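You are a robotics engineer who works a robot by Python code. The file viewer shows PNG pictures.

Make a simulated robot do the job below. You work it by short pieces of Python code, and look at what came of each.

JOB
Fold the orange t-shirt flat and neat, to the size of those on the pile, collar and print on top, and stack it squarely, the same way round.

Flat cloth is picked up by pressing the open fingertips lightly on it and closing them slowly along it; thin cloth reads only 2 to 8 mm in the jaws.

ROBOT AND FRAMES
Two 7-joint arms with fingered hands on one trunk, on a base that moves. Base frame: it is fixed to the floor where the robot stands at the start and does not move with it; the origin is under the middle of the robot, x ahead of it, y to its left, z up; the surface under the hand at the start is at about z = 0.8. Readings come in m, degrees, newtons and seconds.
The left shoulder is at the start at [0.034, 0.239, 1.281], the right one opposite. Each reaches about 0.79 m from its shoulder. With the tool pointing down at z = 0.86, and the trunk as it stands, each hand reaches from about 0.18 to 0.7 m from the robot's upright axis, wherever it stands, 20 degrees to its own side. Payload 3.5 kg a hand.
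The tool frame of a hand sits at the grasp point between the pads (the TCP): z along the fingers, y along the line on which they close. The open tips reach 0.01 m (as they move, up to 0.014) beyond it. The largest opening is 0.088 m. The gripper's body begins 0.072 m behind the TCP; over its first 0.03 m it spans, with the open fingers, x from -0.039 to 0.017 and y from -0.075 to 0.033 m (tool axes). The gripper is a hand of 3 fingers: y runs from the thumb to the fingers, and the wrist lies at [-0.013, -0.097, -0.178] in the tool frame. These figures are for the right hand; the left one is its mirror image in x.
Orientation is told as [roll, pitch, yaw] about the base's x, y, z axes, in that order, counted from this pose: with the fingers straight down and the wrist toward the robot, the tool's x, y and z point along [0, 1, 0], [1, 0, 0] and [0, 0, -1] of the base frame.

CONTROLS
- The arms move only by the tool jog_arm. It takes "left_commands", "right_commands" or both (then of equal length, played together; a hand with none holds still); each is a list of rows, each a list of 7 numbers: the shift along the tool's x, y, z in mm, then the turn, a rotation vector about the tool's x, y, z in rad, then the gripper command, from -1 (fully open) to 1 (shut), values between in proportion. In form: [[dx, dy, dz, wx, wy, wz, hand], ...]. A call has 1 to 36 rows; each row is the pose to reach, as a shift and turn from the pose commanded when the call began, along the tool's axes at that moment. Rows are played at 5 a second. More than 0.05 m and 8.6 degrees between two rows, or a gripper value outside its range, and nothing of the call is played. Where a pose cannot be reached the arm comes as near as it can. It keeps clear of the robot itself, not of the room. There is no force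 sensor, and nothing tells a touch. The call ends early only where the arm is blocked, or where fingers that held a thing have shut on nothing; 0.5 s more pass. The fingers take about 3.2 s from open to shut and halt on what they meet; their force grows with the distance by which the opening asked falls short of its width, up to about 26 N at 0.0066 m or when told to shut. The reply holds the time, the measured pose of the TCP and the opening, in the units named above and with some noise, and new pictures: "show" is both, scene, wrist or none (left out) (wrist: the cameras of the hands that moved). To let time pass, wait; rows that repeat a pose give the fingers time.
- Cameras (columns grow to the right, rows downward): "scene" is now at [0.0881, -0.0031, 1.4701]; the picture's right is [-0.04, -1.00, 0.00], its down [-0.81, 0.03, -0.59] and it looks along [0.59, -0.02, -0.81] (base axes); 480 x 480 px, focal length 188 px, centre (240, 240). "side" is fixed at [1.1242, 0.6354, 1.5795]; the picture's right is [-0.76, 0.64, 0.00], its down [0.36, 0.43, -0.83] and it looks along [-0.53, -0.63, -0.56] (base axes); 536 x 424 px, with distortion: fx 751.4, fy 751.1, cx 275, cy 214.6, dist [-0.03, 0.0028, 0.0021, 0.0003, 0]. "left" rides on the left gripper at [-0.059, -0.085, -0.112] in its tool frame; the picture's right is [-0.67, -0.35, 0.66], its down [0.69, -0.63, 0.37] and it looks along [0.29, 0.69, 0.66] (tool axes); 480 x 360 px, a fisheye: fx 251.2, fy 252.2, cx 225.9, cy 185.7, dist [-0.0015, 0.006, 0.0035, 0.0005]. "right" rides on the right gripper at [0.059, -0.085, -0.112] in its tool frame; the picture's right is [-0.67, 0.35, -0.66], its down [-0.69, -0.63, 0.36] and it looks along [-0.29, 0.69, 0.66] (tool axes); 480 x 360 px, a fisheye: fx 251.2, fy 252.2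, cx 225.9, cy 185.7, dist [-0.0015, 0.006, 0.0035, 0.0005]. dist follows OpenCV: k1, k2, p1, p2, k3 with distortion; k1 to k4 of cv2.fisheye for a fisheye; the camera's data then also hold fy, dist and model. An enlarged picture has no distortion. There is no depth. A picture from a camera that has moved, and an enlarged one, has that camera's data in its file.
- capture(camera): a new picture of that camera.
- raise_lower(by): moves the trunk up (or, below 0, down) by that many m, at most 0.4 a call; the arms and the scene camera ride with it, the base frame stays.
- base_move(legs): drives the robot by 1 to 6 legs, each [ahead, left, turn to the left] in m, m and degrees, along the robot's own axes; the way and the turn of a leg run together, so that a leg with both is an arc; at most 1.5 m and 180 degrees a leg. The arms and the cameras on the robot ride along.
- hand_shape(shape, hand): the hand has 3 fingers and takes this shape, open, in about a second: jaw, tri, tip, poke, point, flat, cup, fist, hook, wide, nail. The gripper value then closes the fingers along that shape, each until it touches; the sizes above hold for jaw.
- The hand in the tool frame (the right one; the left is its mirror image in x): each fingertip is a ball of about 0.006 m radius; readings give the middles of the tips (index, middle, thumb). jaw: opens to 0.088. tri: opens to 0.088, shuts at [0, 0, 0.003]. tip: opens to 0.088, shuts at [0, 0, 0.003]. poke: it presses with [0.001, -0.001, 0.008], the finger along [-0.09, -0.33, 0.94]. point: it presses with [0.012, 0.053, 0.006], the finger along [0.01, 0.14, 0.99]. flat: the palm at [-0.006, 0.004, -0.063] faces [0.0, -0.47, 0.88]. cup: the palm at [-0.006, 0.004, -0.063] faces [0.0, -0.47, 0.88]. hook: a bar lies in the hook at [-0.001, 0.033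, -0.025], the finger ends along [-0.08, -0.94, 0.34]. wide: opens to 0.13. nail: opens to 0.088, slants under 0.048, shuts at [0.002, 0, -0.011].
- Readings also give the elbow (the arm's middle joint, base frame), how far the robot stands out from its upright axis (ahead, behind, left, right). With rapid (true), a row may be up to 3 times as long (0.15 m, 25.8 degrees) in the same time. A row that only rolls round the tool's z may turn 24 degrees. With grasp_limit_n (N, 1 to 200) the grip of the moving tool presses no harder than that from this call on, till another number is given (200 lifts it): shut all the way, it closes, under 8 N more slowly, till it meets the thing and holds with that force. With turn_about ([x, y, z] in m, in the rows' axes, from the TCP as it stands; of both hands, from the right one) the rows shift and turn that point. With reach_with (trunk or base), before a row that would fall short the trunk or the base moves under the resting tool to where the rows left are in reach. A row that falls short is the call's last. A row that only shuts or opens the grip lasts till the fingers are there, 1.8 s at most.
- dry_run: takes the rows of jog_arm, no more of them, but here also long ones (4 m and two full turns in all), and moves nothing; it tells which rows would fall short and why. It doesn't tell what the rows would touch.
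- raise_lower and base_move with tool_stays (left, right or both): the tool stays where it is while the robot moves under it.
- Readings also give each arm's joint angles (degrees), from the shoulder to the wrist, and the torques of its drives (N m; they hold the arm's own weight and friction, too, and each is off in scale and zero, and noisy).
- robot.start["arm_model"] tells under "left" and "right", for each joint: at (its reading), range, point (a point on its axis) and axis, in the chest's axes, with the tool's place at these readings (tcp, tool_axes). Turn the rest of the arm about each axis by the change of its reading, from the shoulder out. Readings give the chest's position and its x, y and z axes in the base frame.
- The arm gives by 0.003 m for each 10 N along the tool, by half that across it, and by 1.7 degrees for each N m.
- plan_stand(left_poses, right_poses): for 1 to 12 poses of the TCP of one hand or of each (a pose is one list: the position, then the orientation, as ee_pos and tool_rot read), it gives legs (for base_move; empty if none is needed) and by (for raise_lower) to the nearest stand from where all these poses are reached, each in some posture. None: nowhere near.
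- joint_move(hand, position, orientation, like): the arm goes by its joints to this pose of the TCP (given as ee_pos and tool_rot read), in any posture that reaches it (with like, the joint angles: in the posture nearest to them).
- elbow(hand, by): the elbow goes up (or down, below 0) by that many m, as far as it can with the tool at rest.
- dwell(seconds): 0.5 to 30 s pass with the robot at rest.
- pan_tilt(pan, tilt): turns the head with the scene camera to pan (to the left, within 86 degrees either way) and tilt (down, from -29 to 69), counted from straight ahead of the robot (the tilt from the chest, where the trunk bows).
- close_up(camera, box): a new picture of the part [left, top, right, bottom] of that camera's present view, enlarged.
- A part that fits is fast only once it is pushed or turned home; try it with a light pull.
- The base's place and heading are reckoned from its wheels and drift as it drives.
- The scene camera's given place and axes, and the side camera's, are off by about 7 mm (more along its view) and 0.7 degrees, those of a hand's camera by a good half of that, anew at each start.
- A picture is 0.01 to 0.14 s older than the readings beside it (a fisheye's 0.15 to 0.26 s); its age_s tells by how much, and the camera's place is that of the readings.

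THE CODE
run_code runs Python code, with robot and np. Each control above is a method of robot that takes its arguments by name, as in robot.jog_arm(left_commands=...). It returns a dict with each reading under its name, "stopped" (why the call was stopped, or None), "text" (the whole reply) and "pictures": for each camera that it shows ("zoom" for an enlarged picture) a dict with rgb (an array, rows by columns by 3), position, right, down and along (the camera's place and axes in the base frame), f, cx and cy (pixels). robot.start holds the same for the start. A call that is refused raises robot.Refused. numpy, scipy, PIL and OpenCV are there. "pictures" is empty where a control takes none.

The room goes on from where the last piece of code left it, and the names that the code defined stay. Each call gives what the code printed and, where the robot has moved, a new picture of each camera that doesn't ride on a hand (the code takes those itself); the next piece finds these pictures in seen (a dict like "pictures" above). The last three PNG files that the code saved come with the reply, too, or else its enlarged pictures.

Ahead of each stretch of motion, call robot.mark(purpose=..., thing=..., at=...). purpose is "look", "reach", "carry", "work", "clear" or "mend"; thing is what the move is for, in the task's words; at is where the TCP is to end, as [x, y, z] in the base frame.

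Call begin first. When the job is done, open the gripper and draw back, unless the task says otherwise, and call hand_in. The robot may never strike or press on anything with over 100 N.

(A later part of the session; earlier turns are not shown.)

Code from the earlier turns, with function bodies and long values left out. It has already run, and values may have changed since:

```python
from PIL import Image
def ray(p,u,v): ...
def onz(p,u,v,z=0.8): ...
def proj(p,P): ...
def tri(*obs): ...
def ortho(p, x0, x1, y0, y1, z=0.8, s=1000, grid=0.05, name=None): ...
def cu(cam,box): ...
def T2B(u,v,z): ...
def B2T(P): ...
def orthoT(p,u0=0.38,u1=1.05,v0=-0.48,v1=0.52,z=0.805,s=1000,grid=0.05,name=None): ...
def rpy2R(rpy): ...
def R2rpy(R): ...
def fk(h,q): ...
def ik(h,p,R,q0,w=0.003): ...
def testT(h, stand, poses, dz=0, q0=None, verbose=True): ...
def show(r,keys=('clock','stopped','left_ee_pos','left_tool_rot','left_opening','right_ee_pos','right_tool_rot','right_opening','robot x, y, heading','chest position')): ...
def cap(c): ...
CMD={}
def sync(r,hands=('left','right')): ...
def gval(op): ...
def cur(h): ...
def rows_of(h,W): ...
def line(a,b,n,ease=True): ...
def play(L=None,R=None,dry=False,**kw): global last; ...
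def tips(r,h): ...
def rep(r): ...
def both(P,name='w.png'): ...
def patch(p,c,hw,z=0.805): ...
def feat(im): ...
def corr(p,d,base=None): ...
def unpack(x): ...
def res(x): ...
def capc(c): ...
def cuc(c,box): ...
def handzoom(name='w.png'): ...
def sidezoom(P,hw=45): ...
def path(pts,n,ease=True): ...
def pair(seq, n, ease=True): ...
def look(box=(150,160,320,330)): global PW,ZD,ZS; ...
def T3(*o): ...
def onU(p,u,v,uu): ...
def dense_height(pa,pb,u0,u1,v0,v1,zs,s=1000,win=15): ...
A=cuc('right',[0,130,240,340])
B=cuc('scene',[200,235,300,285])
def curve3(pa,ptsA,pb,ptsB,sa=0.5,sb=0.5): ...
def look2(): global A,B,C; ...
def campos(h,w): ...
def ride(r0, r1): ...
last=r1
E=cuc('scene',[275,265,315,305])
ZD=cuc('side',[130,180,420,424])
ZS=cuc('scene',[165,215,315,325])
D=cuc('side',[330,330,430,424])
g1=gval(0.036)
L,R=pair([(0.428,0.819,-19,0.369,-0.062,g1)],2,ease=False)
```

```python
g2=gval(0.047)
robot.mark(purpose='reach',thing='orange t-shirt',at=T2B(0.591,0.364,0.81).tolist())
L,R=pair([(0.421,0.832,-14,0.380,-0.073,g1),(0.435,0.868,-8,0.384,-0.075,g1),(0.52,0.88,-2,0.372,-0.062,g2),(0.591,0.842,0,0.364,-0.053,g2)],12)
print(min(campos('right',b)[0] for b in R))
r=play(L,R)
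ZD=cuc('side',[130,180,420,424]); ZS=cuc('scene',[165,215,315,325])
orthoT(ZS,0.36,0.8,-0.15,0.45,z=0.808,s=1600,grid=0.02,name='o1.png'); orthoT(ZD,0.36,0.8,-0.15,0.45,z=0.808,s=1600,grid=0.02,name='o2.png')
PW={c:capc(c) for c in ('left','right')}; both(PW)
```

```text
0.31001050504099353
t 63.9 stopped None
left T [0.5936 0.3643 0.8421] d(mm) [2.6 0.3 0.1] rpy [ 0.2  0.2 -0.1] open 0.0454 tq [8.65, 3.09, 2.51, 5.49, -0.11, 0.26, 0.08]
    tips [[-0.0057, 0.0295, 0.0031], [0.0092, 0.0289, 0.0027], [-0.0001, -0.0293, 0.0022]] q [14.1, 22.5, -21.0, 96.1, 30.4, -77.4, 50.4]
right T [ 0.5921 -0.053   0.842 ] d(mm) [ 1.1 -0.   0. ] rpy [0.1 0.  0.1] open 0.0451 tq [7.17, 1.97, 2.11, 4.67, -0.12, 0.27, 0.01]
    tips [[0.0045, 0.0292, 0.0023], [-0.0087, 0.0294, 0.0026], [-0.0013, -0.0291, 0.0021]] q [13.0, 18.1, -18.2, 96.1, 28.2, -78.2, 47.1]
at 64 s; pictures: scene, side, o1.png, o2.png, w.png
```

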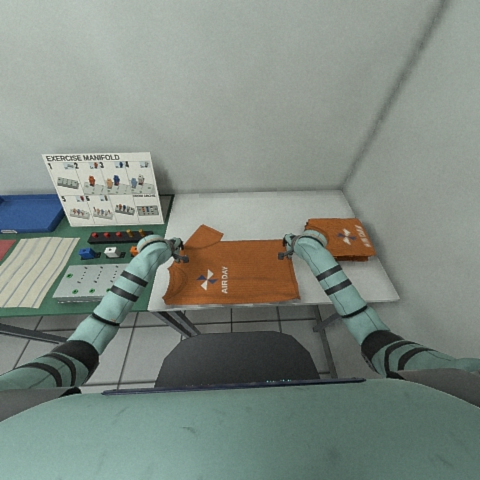

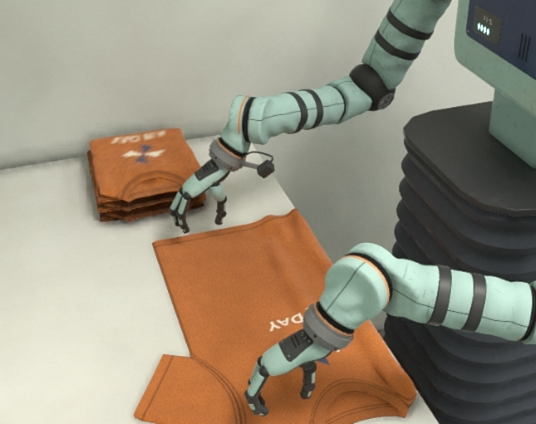

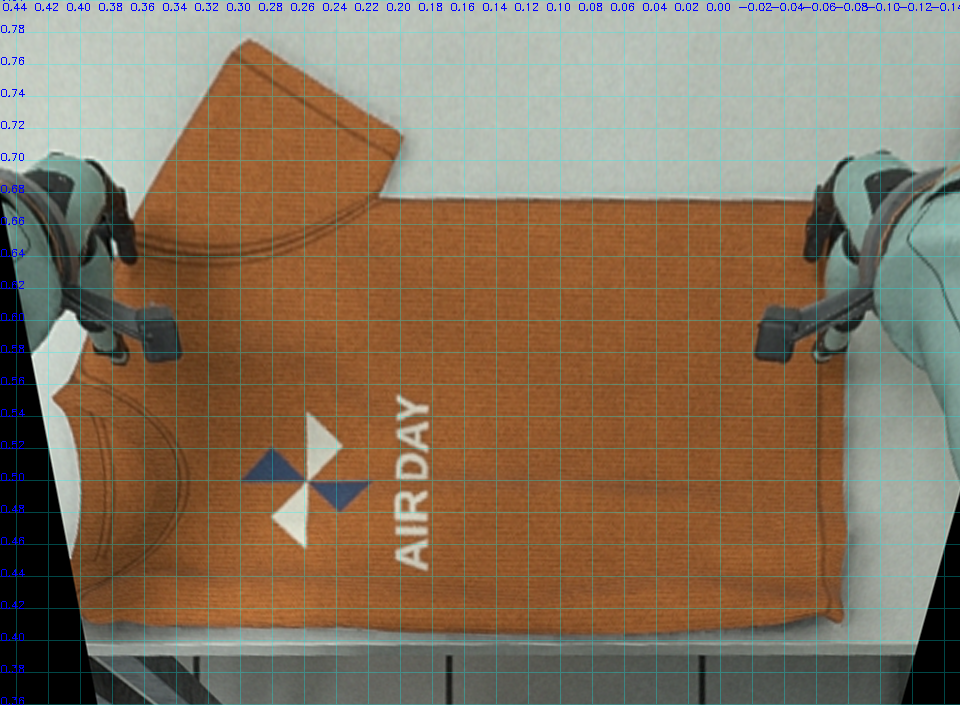

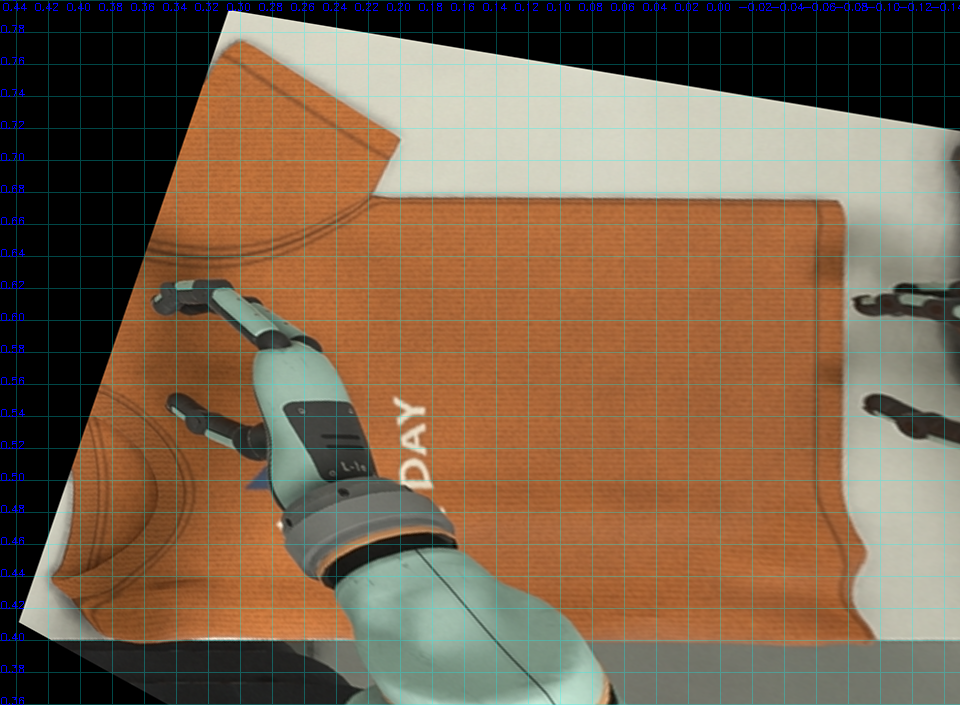

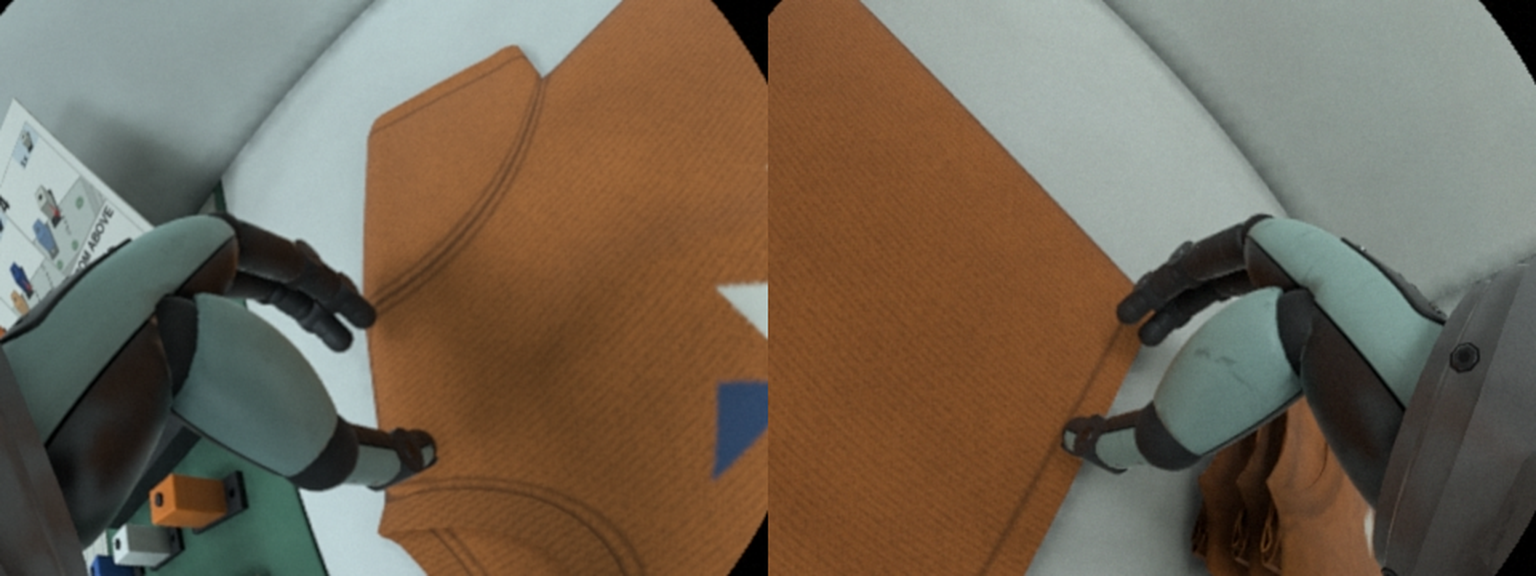

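```python
L=line(cur('left'),[0.5895,0.361,0.8092,0,0,0,g2],5); R=line(cur('right'),[0.591,-0.053,0.8088,0,0,0,g2],5)
r=play(L,R)
handzoom('o1.png')
```

```text
t 65.4 stopped None
left T [0.5916 0.3613 0.8124] d(mm) [2.1 0.3 3.2] rpy [ 0.1 -0.1 -0.1] open 0.0462 tq [5.65, 1.81, 0.66, 2.38, 0.41, -0.18, 0.03]
    tips [[-0.0057, 0.0295, 0.0031], [0.0092, 0.0289, 0.0027], [-0.0001, -0.0293, 0.0022]] q [13.6, 21.6, -22.9, 90.9, 26.2, -70.4, 49.4]
right T [ 0.5913 -0.0533  0.8107] d(mm) [ 0.3 -0.3  1.9] rpy [ 0.1 -0.1  0.2] open 0.0456 tq [5.73, 1.46, 1.33, 2.47, 0.09, -0.07, -0.06]
    tips [[0.0045, 0.0292, 0.0023], [-0.0087, 0.0294, 0.0026], [0.0, -0.029, 0.0024]] q [13.0, 18.6, -20.8, 90.3, 24.8, -70.5, 46.7]
at 65 s; pictures: scene, side, o1.png
```

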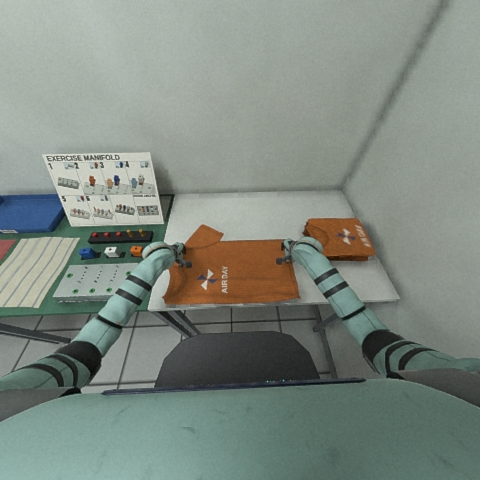

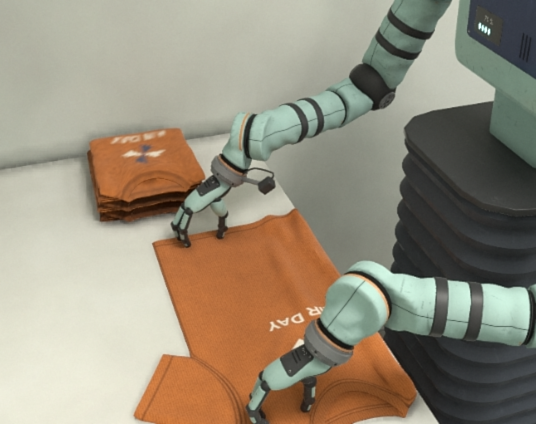

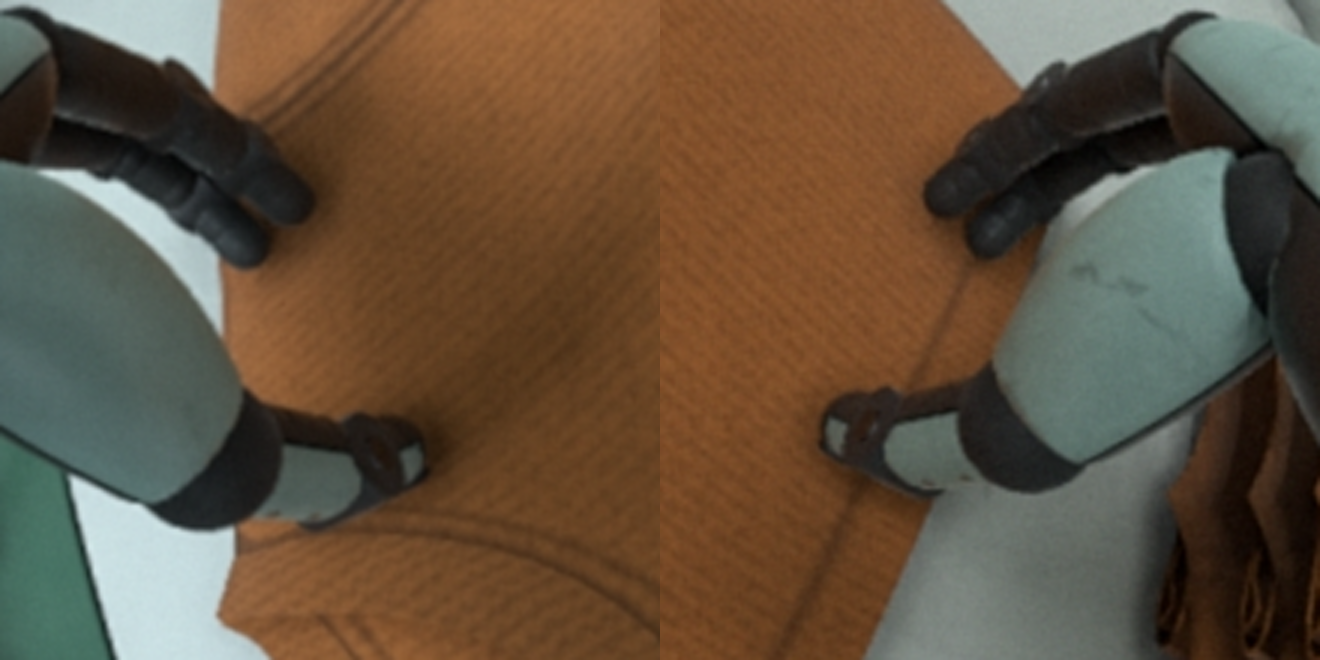

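```python
robot.mark(purpose='work',thing='orange t-shirt',at=T2B(0.591,0.361,0.81).tolist())
L=line(cur('left'),[0.5895,0.361,0.8094,0,0,0,1],10,ease=False); R=line(cur('right'),[0.591,-0.053,0.8088,0,0,0,1],10,ease=False)
r=play(L,R)
handzoom('o1.png')
ZD=cuc('side',[130,180,420,424]); ZS=cuc('scene',[150,215,315,325])
orthoT(ZS,0.36,0.8,-0.15,0.45,z=0.808,s=1600,grid=0.02,name='o2.png'); Image.fromarray(ZD['rgb']).resize((1072,842),Image.LANCZOS).save('a.png')
```

```text
t 68.9 stopped None
left T [0.5917 0.3608 0.8122] d(mm) [ 2.2 -0.2  2.8] rpy [ 0.1 -0.1 -0.1] open 0.0067 tq [5.91, 3.12, 1.25, 2.92, 0.24, -0.06, -0.01]
    tips [[-0.0047, 0.0095, 0.0036], [0.0099, 0.0072, 0.0022], [-0.0018, -0.0032, 0.0007]] q [13.7, 21.6, -22.9, 90.8, 26.3, -70.4, 49.4]
right T [ 0.5913 -0.053   0.8107] d(mm) [ 0.3 -0.   1.9] rpy [ 0.2 -0.1  0.1] open 0.0062 tq [5.99, 2.52, 1.83, 2.7, -0.1, -0.28, -0.1]
    tips [[0.0049, 0.008, 0.0028], [-0.0102, 0.0082, 0.0014], [-0.0008, -0.0008, -0.0007]] q [13.1, 18.6, -20.7, 90.3, 24.9, -70.6, 46.8]
at 69 s; pictures: scene, side, o1.png, o2.png, a.png
```

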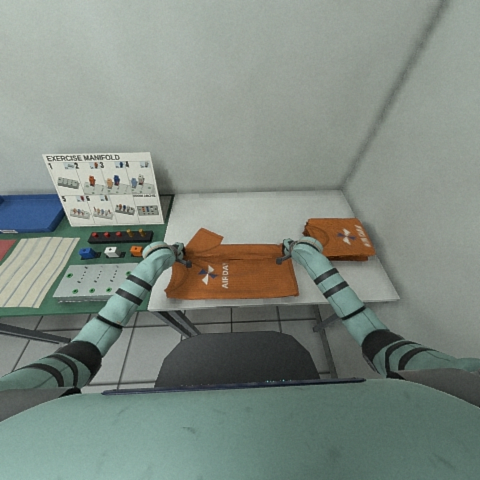

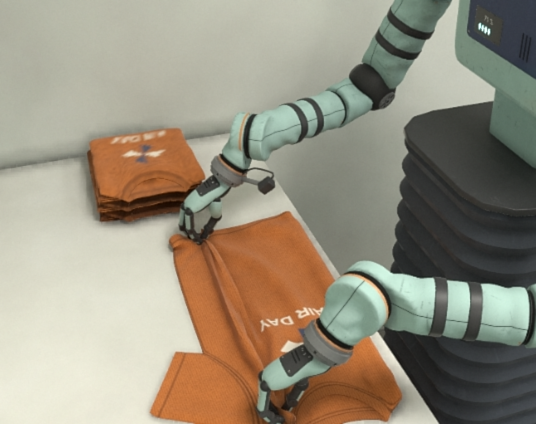

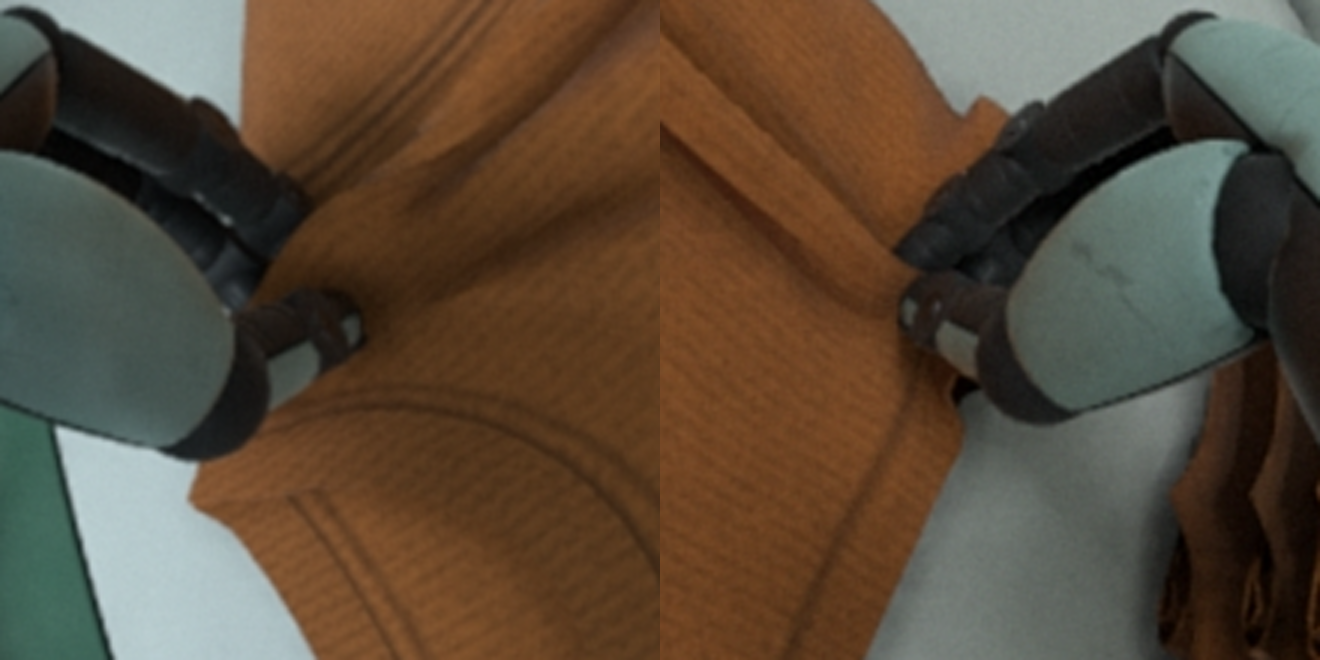

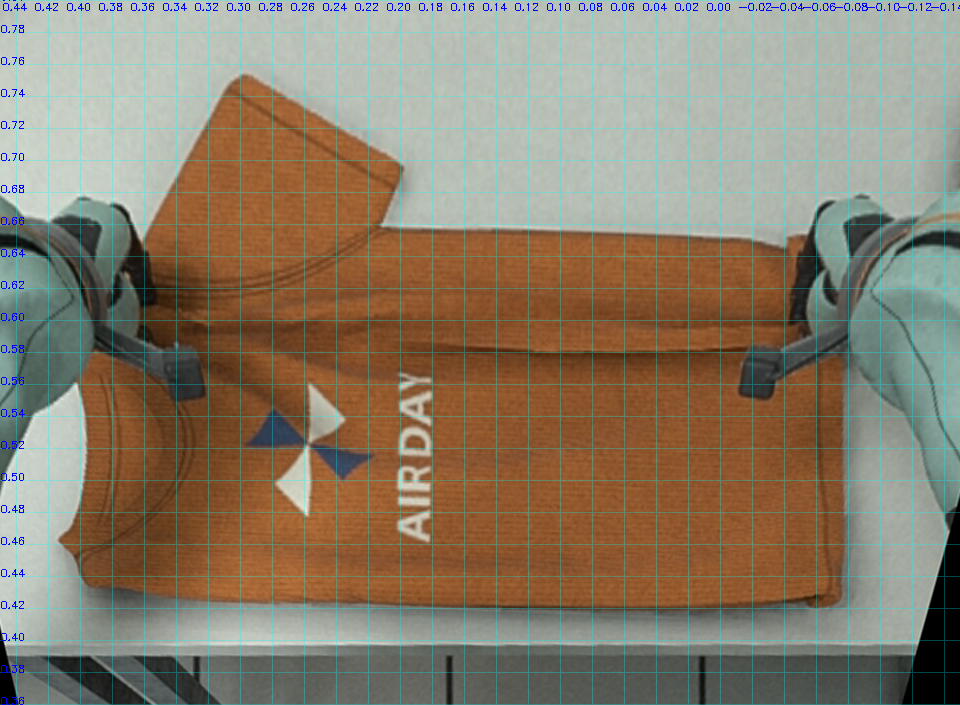

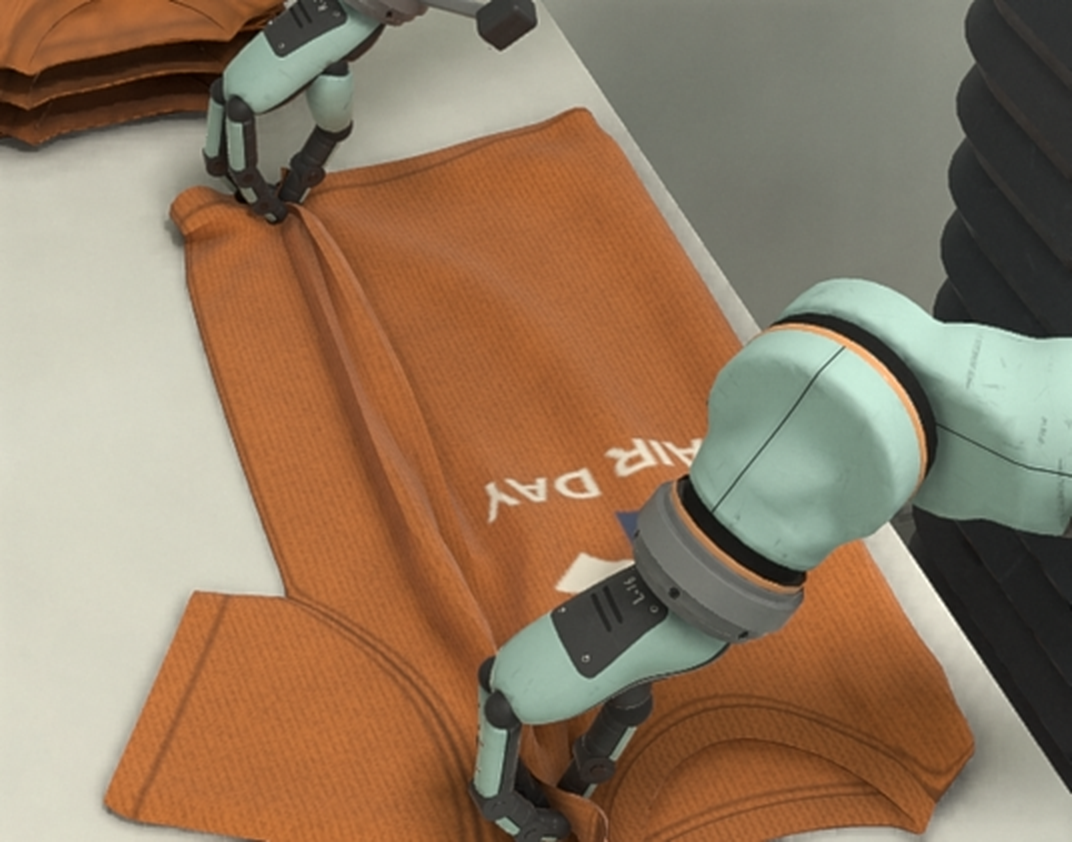

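```python
D=sidezoom((0.605,-0.058,0.815),30); Image.fromarray(D['rgb']).resize((1072,842),Image.LANCZOS).save('o1.png')
E=cuc('right',[165,140,290,290]); Image.fromarray(E['rgb']).resize((900,900),Image.LANCZOS).save('o2.png')
F=cuc('left',[170,160,290,290]); Image.fromarray(F['rgb']).resize((900,900),Image.LANCZOS).save('o3.png')
```

```text
at 69 s; pictures: o1.png, o2.png, o3.png
```

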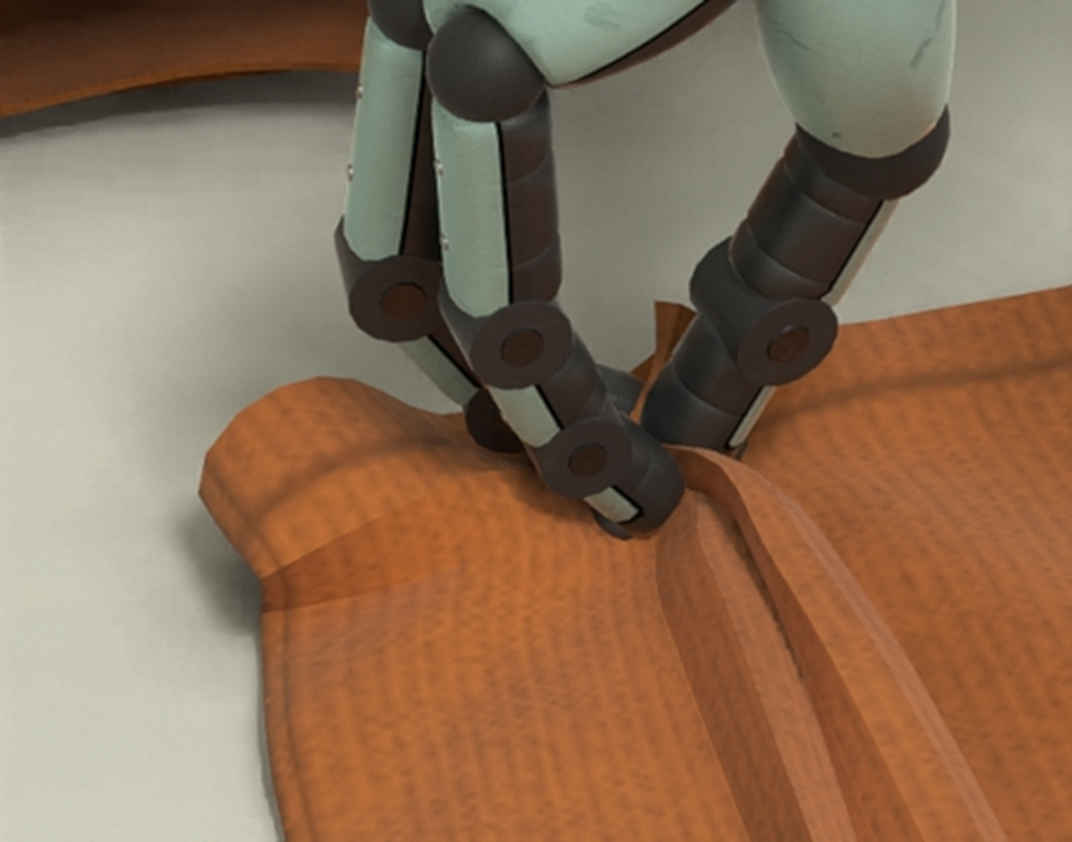

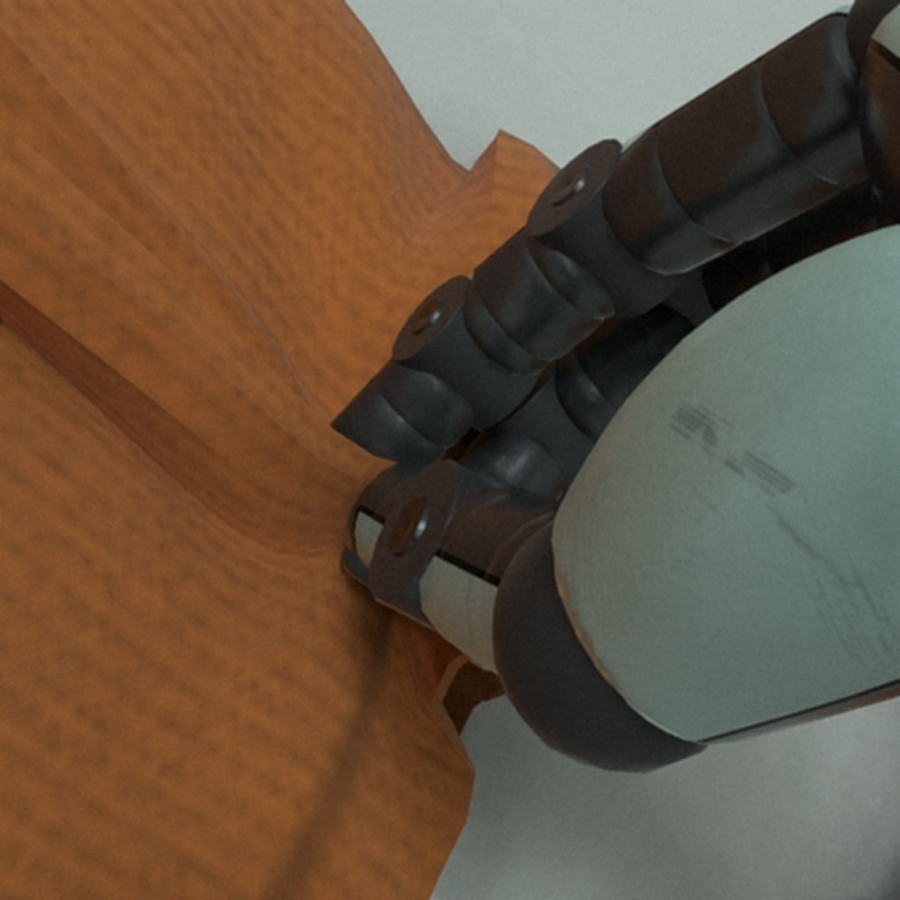

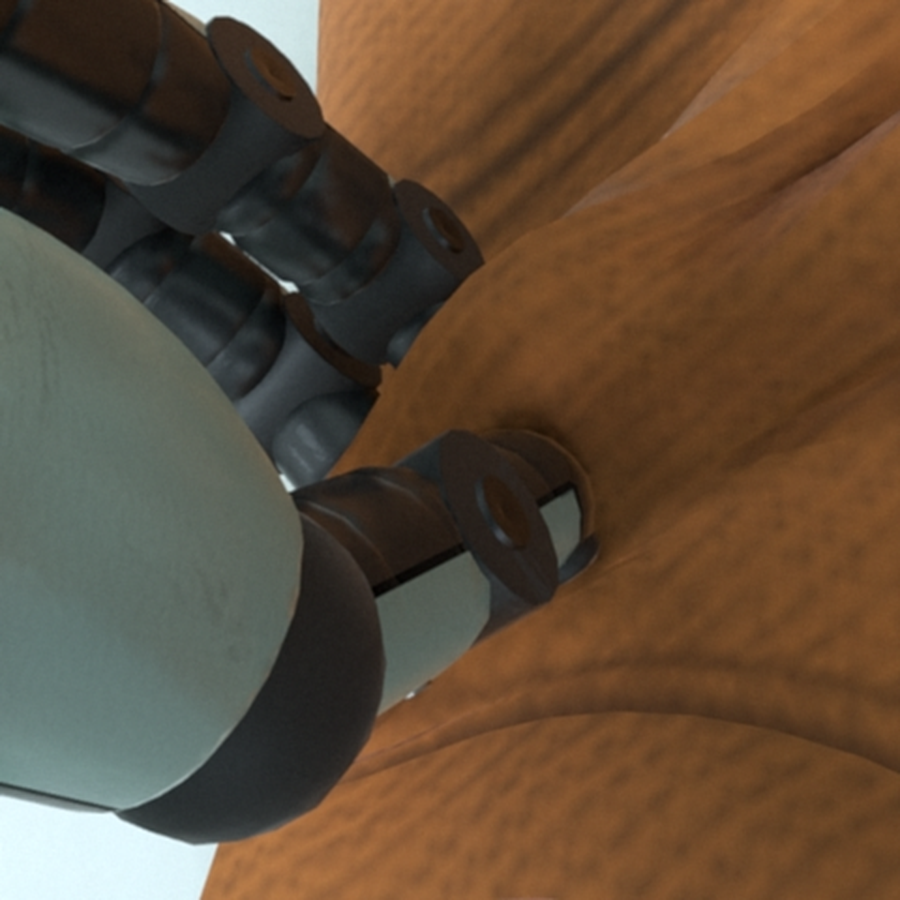

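```python
L,R=pair([(0.585,0.83,1,0.362,-0.054,1),(0.57,0.855,3,0.362,-0.054,1)],5)
robot.mark(purpose='work',thing='orange t-shirt',at=T2B(0.43,0.362,0.98).tolist())
r=play(L,R)
D=sidezoom((0.58,-0.058,0.835),42); Image.fromarray(D['rgb']).resize((1072,842),Image.LANCZOS).save('o1.png')
E=cuc('right',[130,140,300,330]); Image.fromarray(E['rgb']).resize((900,900),Image.LANCZOS).save('o2.png')
ZS=cuc('scene',[150,215,315,325]); Image.fromarray(ZS['rgb']).resize((900,900),Image.LANCZOS).save('o3.png')
```

```text
t 71.1 stopped None
left T [0.5708 0.3618 0.8558] d(mm) [ 0.8 -0.2  0.8] rpy [-0.   3.  -0.2] open 0.0039 tq [8.38, 2.88, 2.51, 5.08, -0.16, 0.29, 0.01]
    tips [[-0.0048, 0.0099, 0.0041], [0.0083, 0.0056, 0.0035], [-0.0024, -0.0024, 0.0007]] q [12.0, 21.9, -19.4, 102.0, 34.4, -85.9, 52.0]
right T [ 0.5705 -0.0538  0.8556] d(mm) [0.5 0.2 0.6] rpy [-0.   3.   0.1] open 0.0011 tq [7.32, 1.92, 2.26, 4.15, -0.17, 0.18, -0.03]
    tips [[0.0047, 0.0065, 0.004], [-0.0098, 0.0065, 0.003], [-0.0008, 0.0003, 0.0006]] q [11.4, 18.2, -17.2, 101.8, 32.6, -86.8, 49.3]
at 71 s; pictures: scene, side, o1.png, o2.png, o3.png
```

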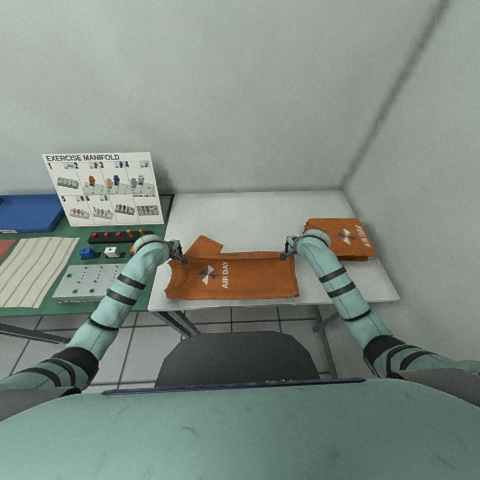

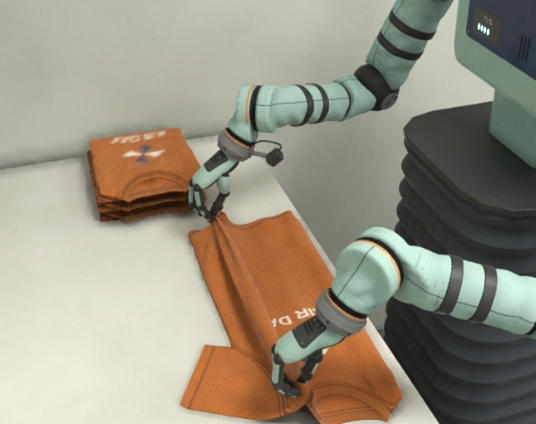

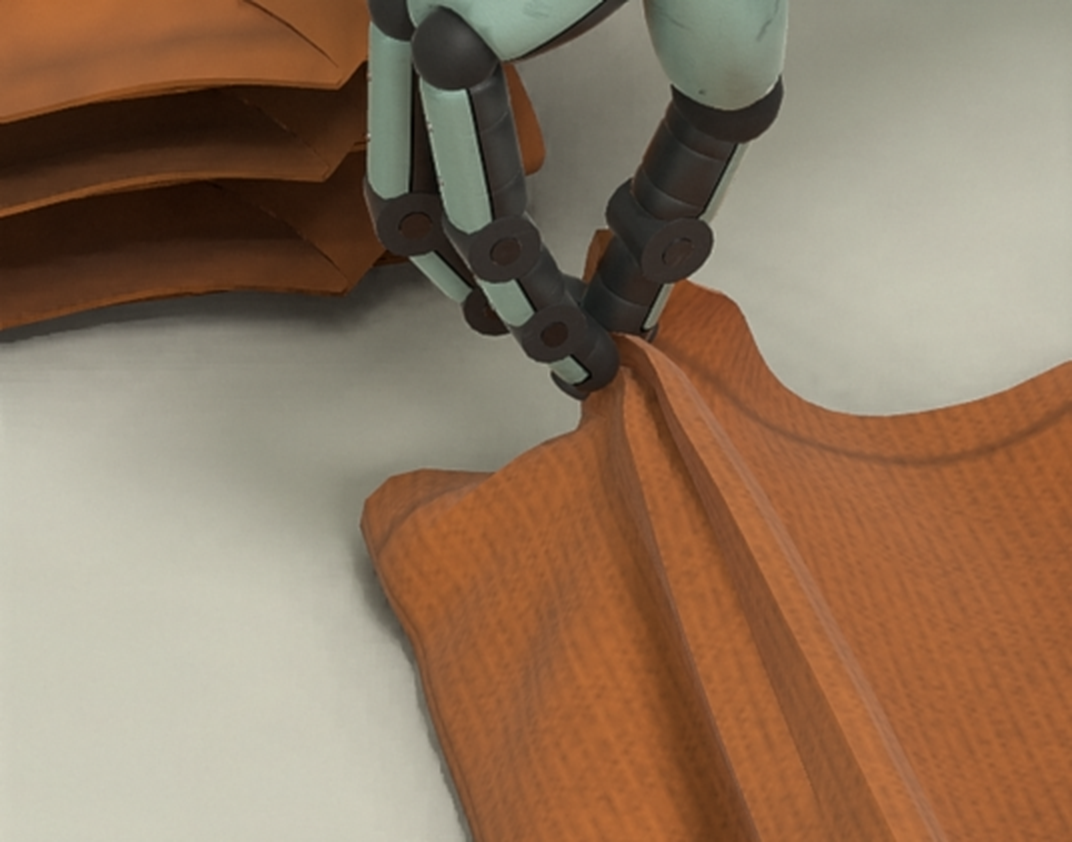

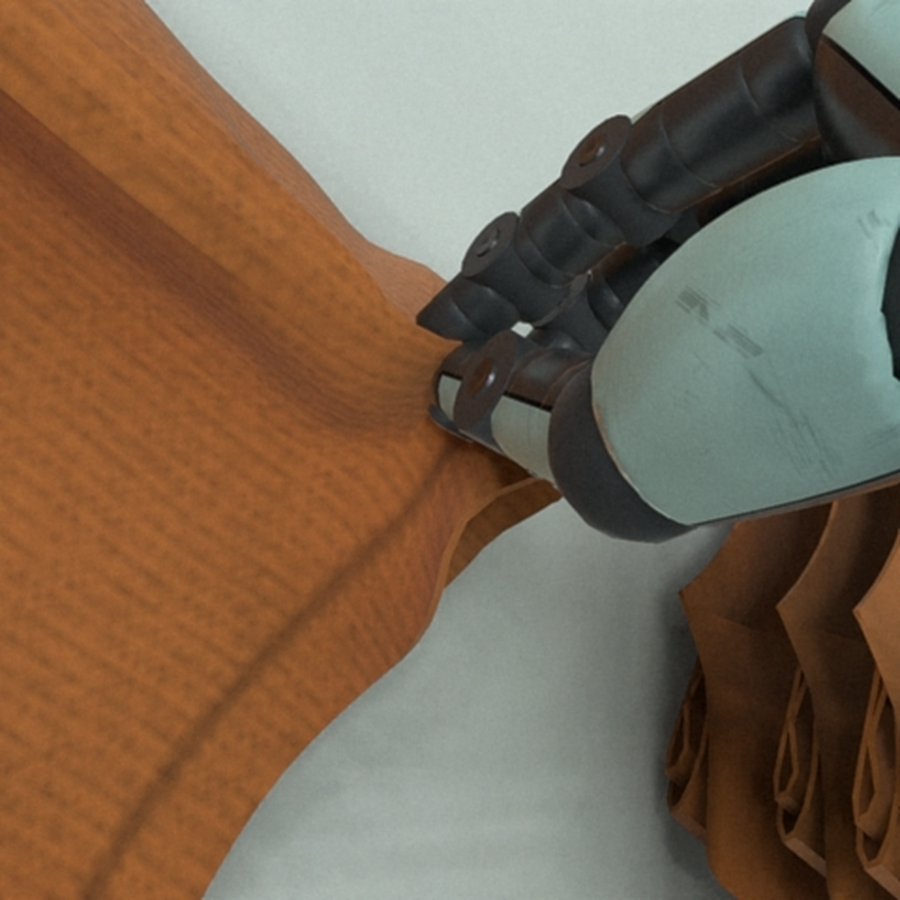

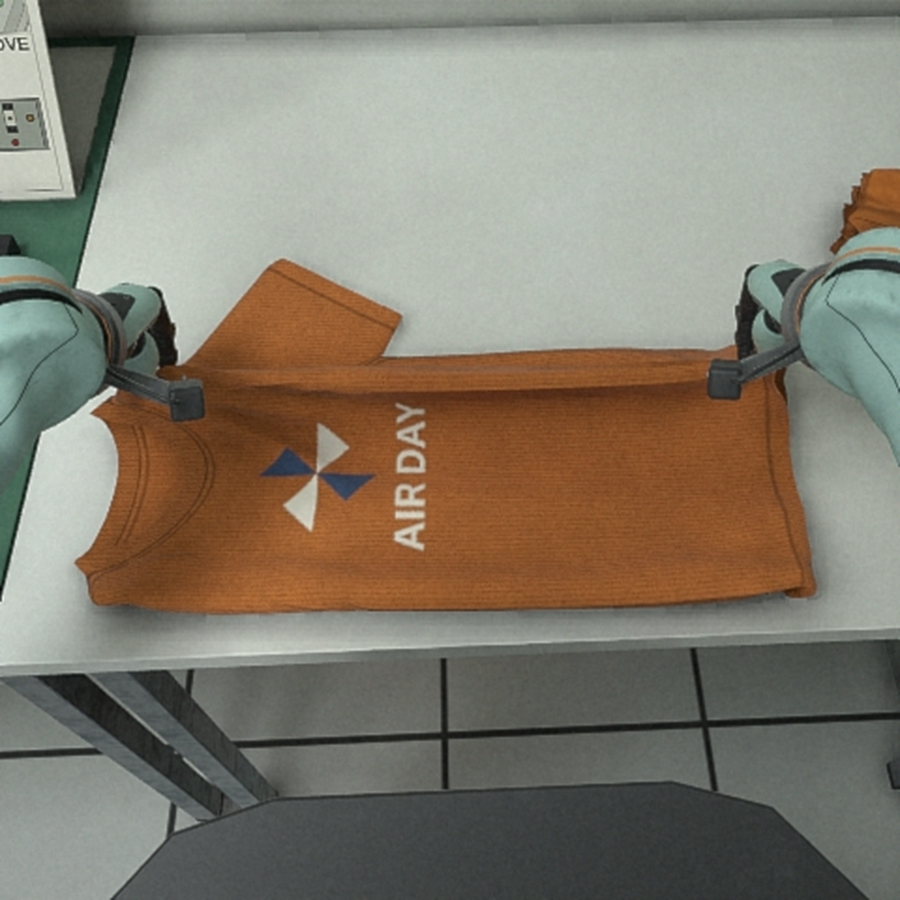

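```python
robot.mark(purpose='mend',thing='orange t-shirt',at=T2B(0.591,-0.055,0.81).tolist())
L=path([cur('left'),[0.586,0.362,0.832,0,1,0,1],[0.5905,0.362,0.816,0,0,0,1]],5); R=path([cur('right'),[0.586,-0.055,0.83,0,1,0,1],[0.591,-0.055,0.8098,0,0,0,1]],5)
g3=gval(0.060)
R+=line(R[-1],[0.591,-0.055,0.8098,0,0,0,g3],8,ease=False); L+=[L[-1]]*8
r=play(L,R)
def look3(P=(0.59,-0.058,0.82),hw=42):
    global D,E,ZS
    D=sidezoom(P,hw); Image.fromarray(D['rgb']).resize((1072,842),Image.LANCZOS).save('o1.png')
    E=cuc('right',[130,140,300,330]); Image.fromarray(E['rgb']).resize((900,900),Image.LANCZOS).save('o2.png')
    ZS=cuc('scene',[150,215,315,325]); Image.fromarray(ZS['rgb']).resize((900,900),Image.LANCZOS).save('o3.png')
look3()
```

```text
t 74.8 stopped None
left T [0.5905 0.3615 0.8173] d(mm) [-0.  -0.5  1.3] rpy [-0.1  0.4 -0.1] open 0.0039 tq [8.38, 2.75, 1.99, 4.22, -0.07, 0.2, -0.04]
    tips [[-0.0048, 0.0099, 0.0041], [0.0083, 0.0066, 0.0028], [-0.0024, -0.0024, 0.0007]] q [13.7, 22.1, -22.8, 92.0, 27.7, -71.9, 49.8]
right T [ 0.5912 -0.0553  0.811 ] d(mm) [ 0.2 -0.3  1.2] rpy [-0.2  0.4  0.1] open 0.0622 tq [6.73, 1.98, 1.86, 3.46, 0.01, -0.02, 0.0]
    tips [[0.0053, 0.0395, 0.0031], [-0.009, 0.042, 0.0035], [-0.0007, -0.0342, 0.0027]] q [13.0, 18.4, -20.2, 90.3, 25.2, -71.2, 46.2]
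at 76 s; pictures: scene, side, o1.png, o2.png, o3.png
```

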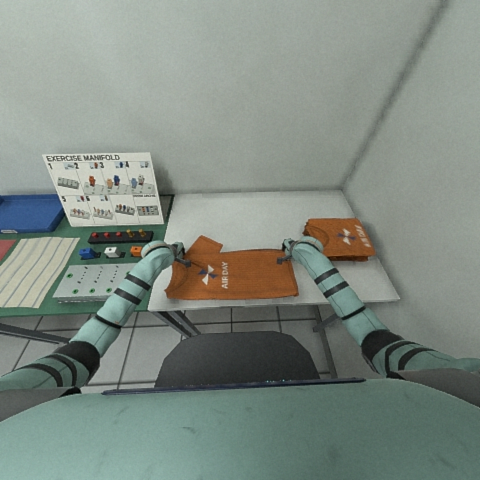

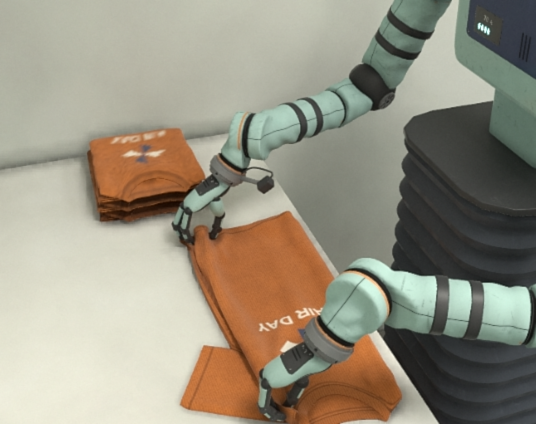

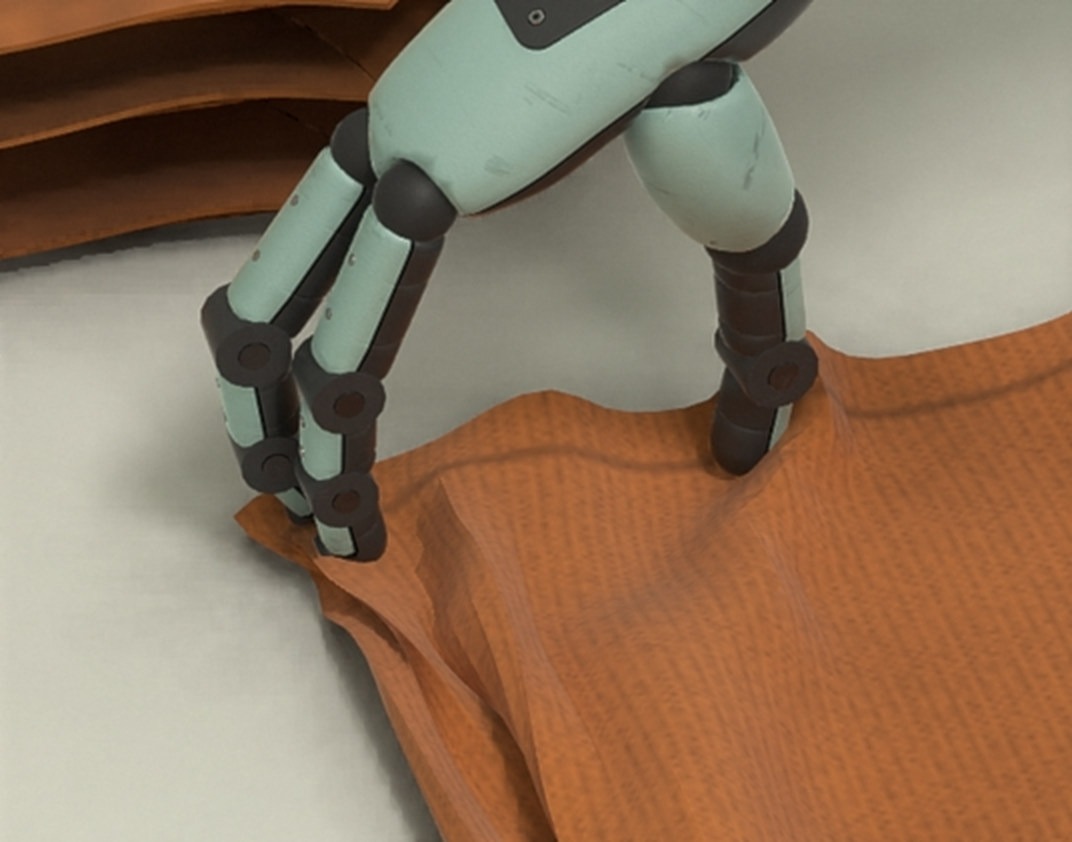

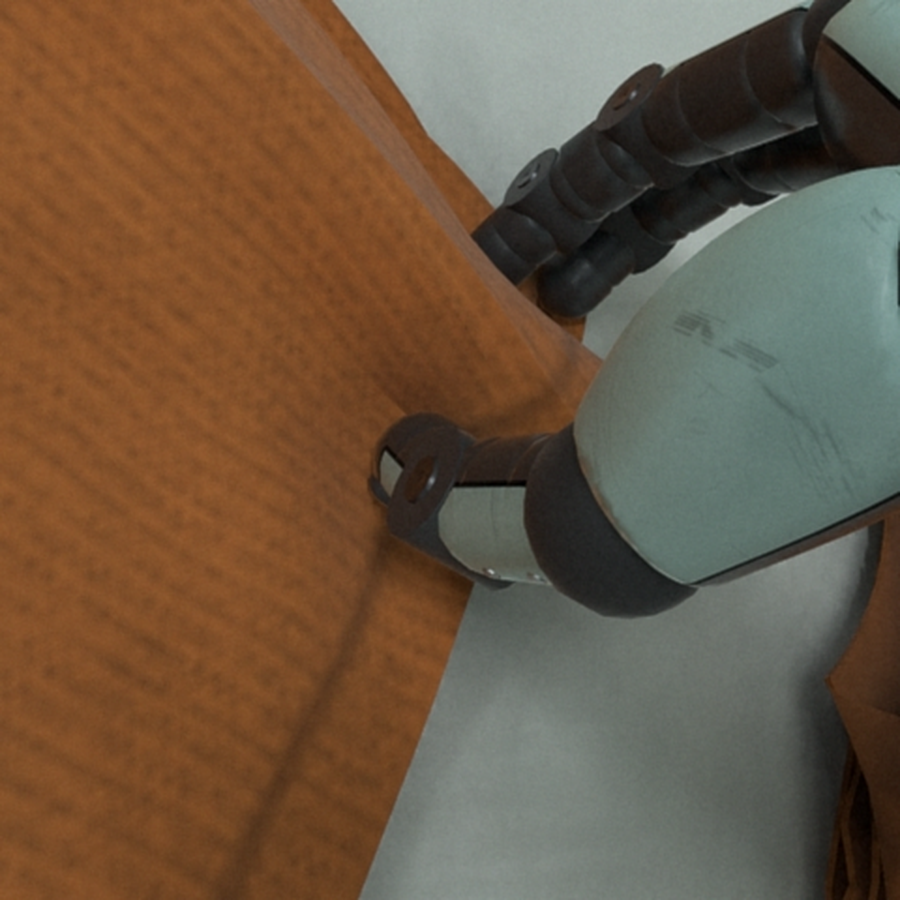

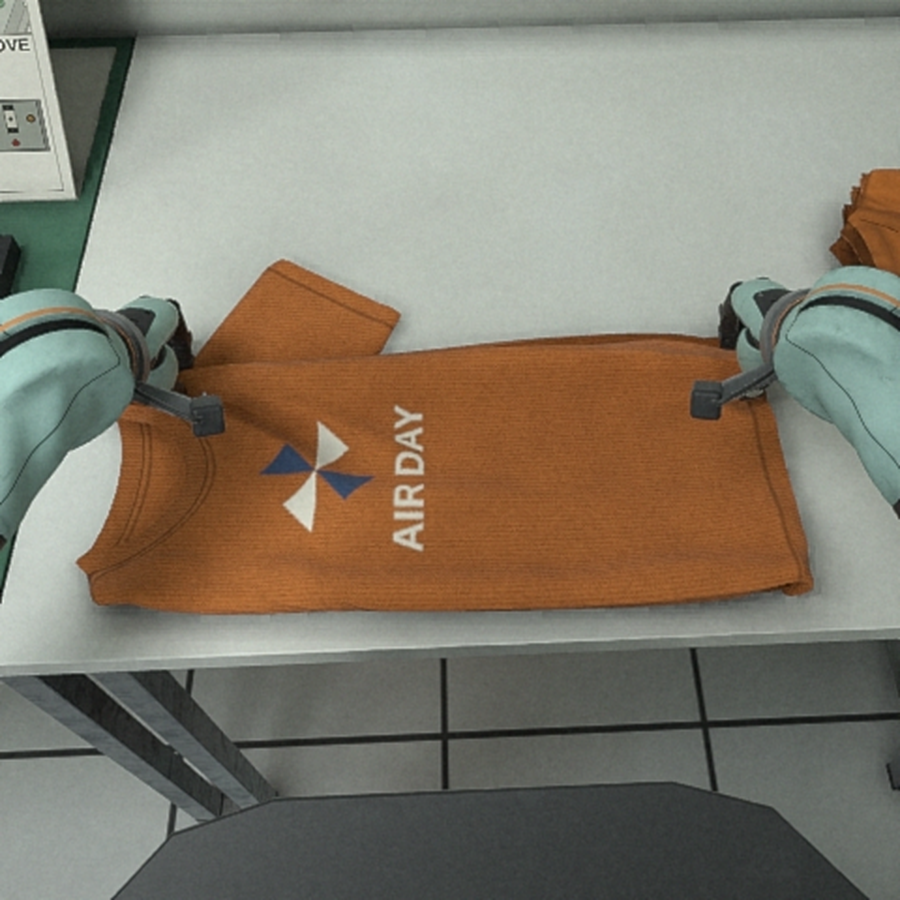

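```python
R=line(cur('right'),[0.594,-0.055,0.8162,0,10,0,g3],2,ease=False); R+=line(R[-1],[0.655,-0.055,0.8162,0,10,0,g3],6)
robot.mark(purpose='mend',thing='orange t-shirt',at=T2B(0.655,-0.055,0.816).tolist())
r=play(None,R)
look3((0.63,-0.05,0.815),50)
```

```text
t 77.9 stopped None
left T [0.5906 0.3616 0.8172] d(mm) [ 0.1 -0.4  1.2] rpy [-0.2  0.4 -0.1] open 0.0039 tq [7.49, 3.12, 2.52, 4.79, -0.11, 0.12, -0.07]
    tips [[-0.0048, 0.0099, 0.0041], [0.0083, 0.0066, 0.0028], [-0.0024, -0.0024, 0.0007]] q [13.6, 22.1, -22.8, 92.1, 27.6, -71.9, 49.9]
right T [ 0.656  -0.0547  0.8177] d(mm) [1.  0.3 1.5] rpy [-0.2 10.   0.1] open 0.0605 tq [9.74, 2.65, 1.96, 3.56, -0.21, 0.07, 0.03]
    tips [[0.0053, 0.0366, 0.0033], [-0.0093, 0.0365, 0.0041], [-0.0006, -0.0371, 0.003]] q [30.3, 15.6, -17.3, 68.3, 36.0, -77.1, 41.6]
at 78 s; pictures: scene, side, o1.png, o2.png, o3.png
```

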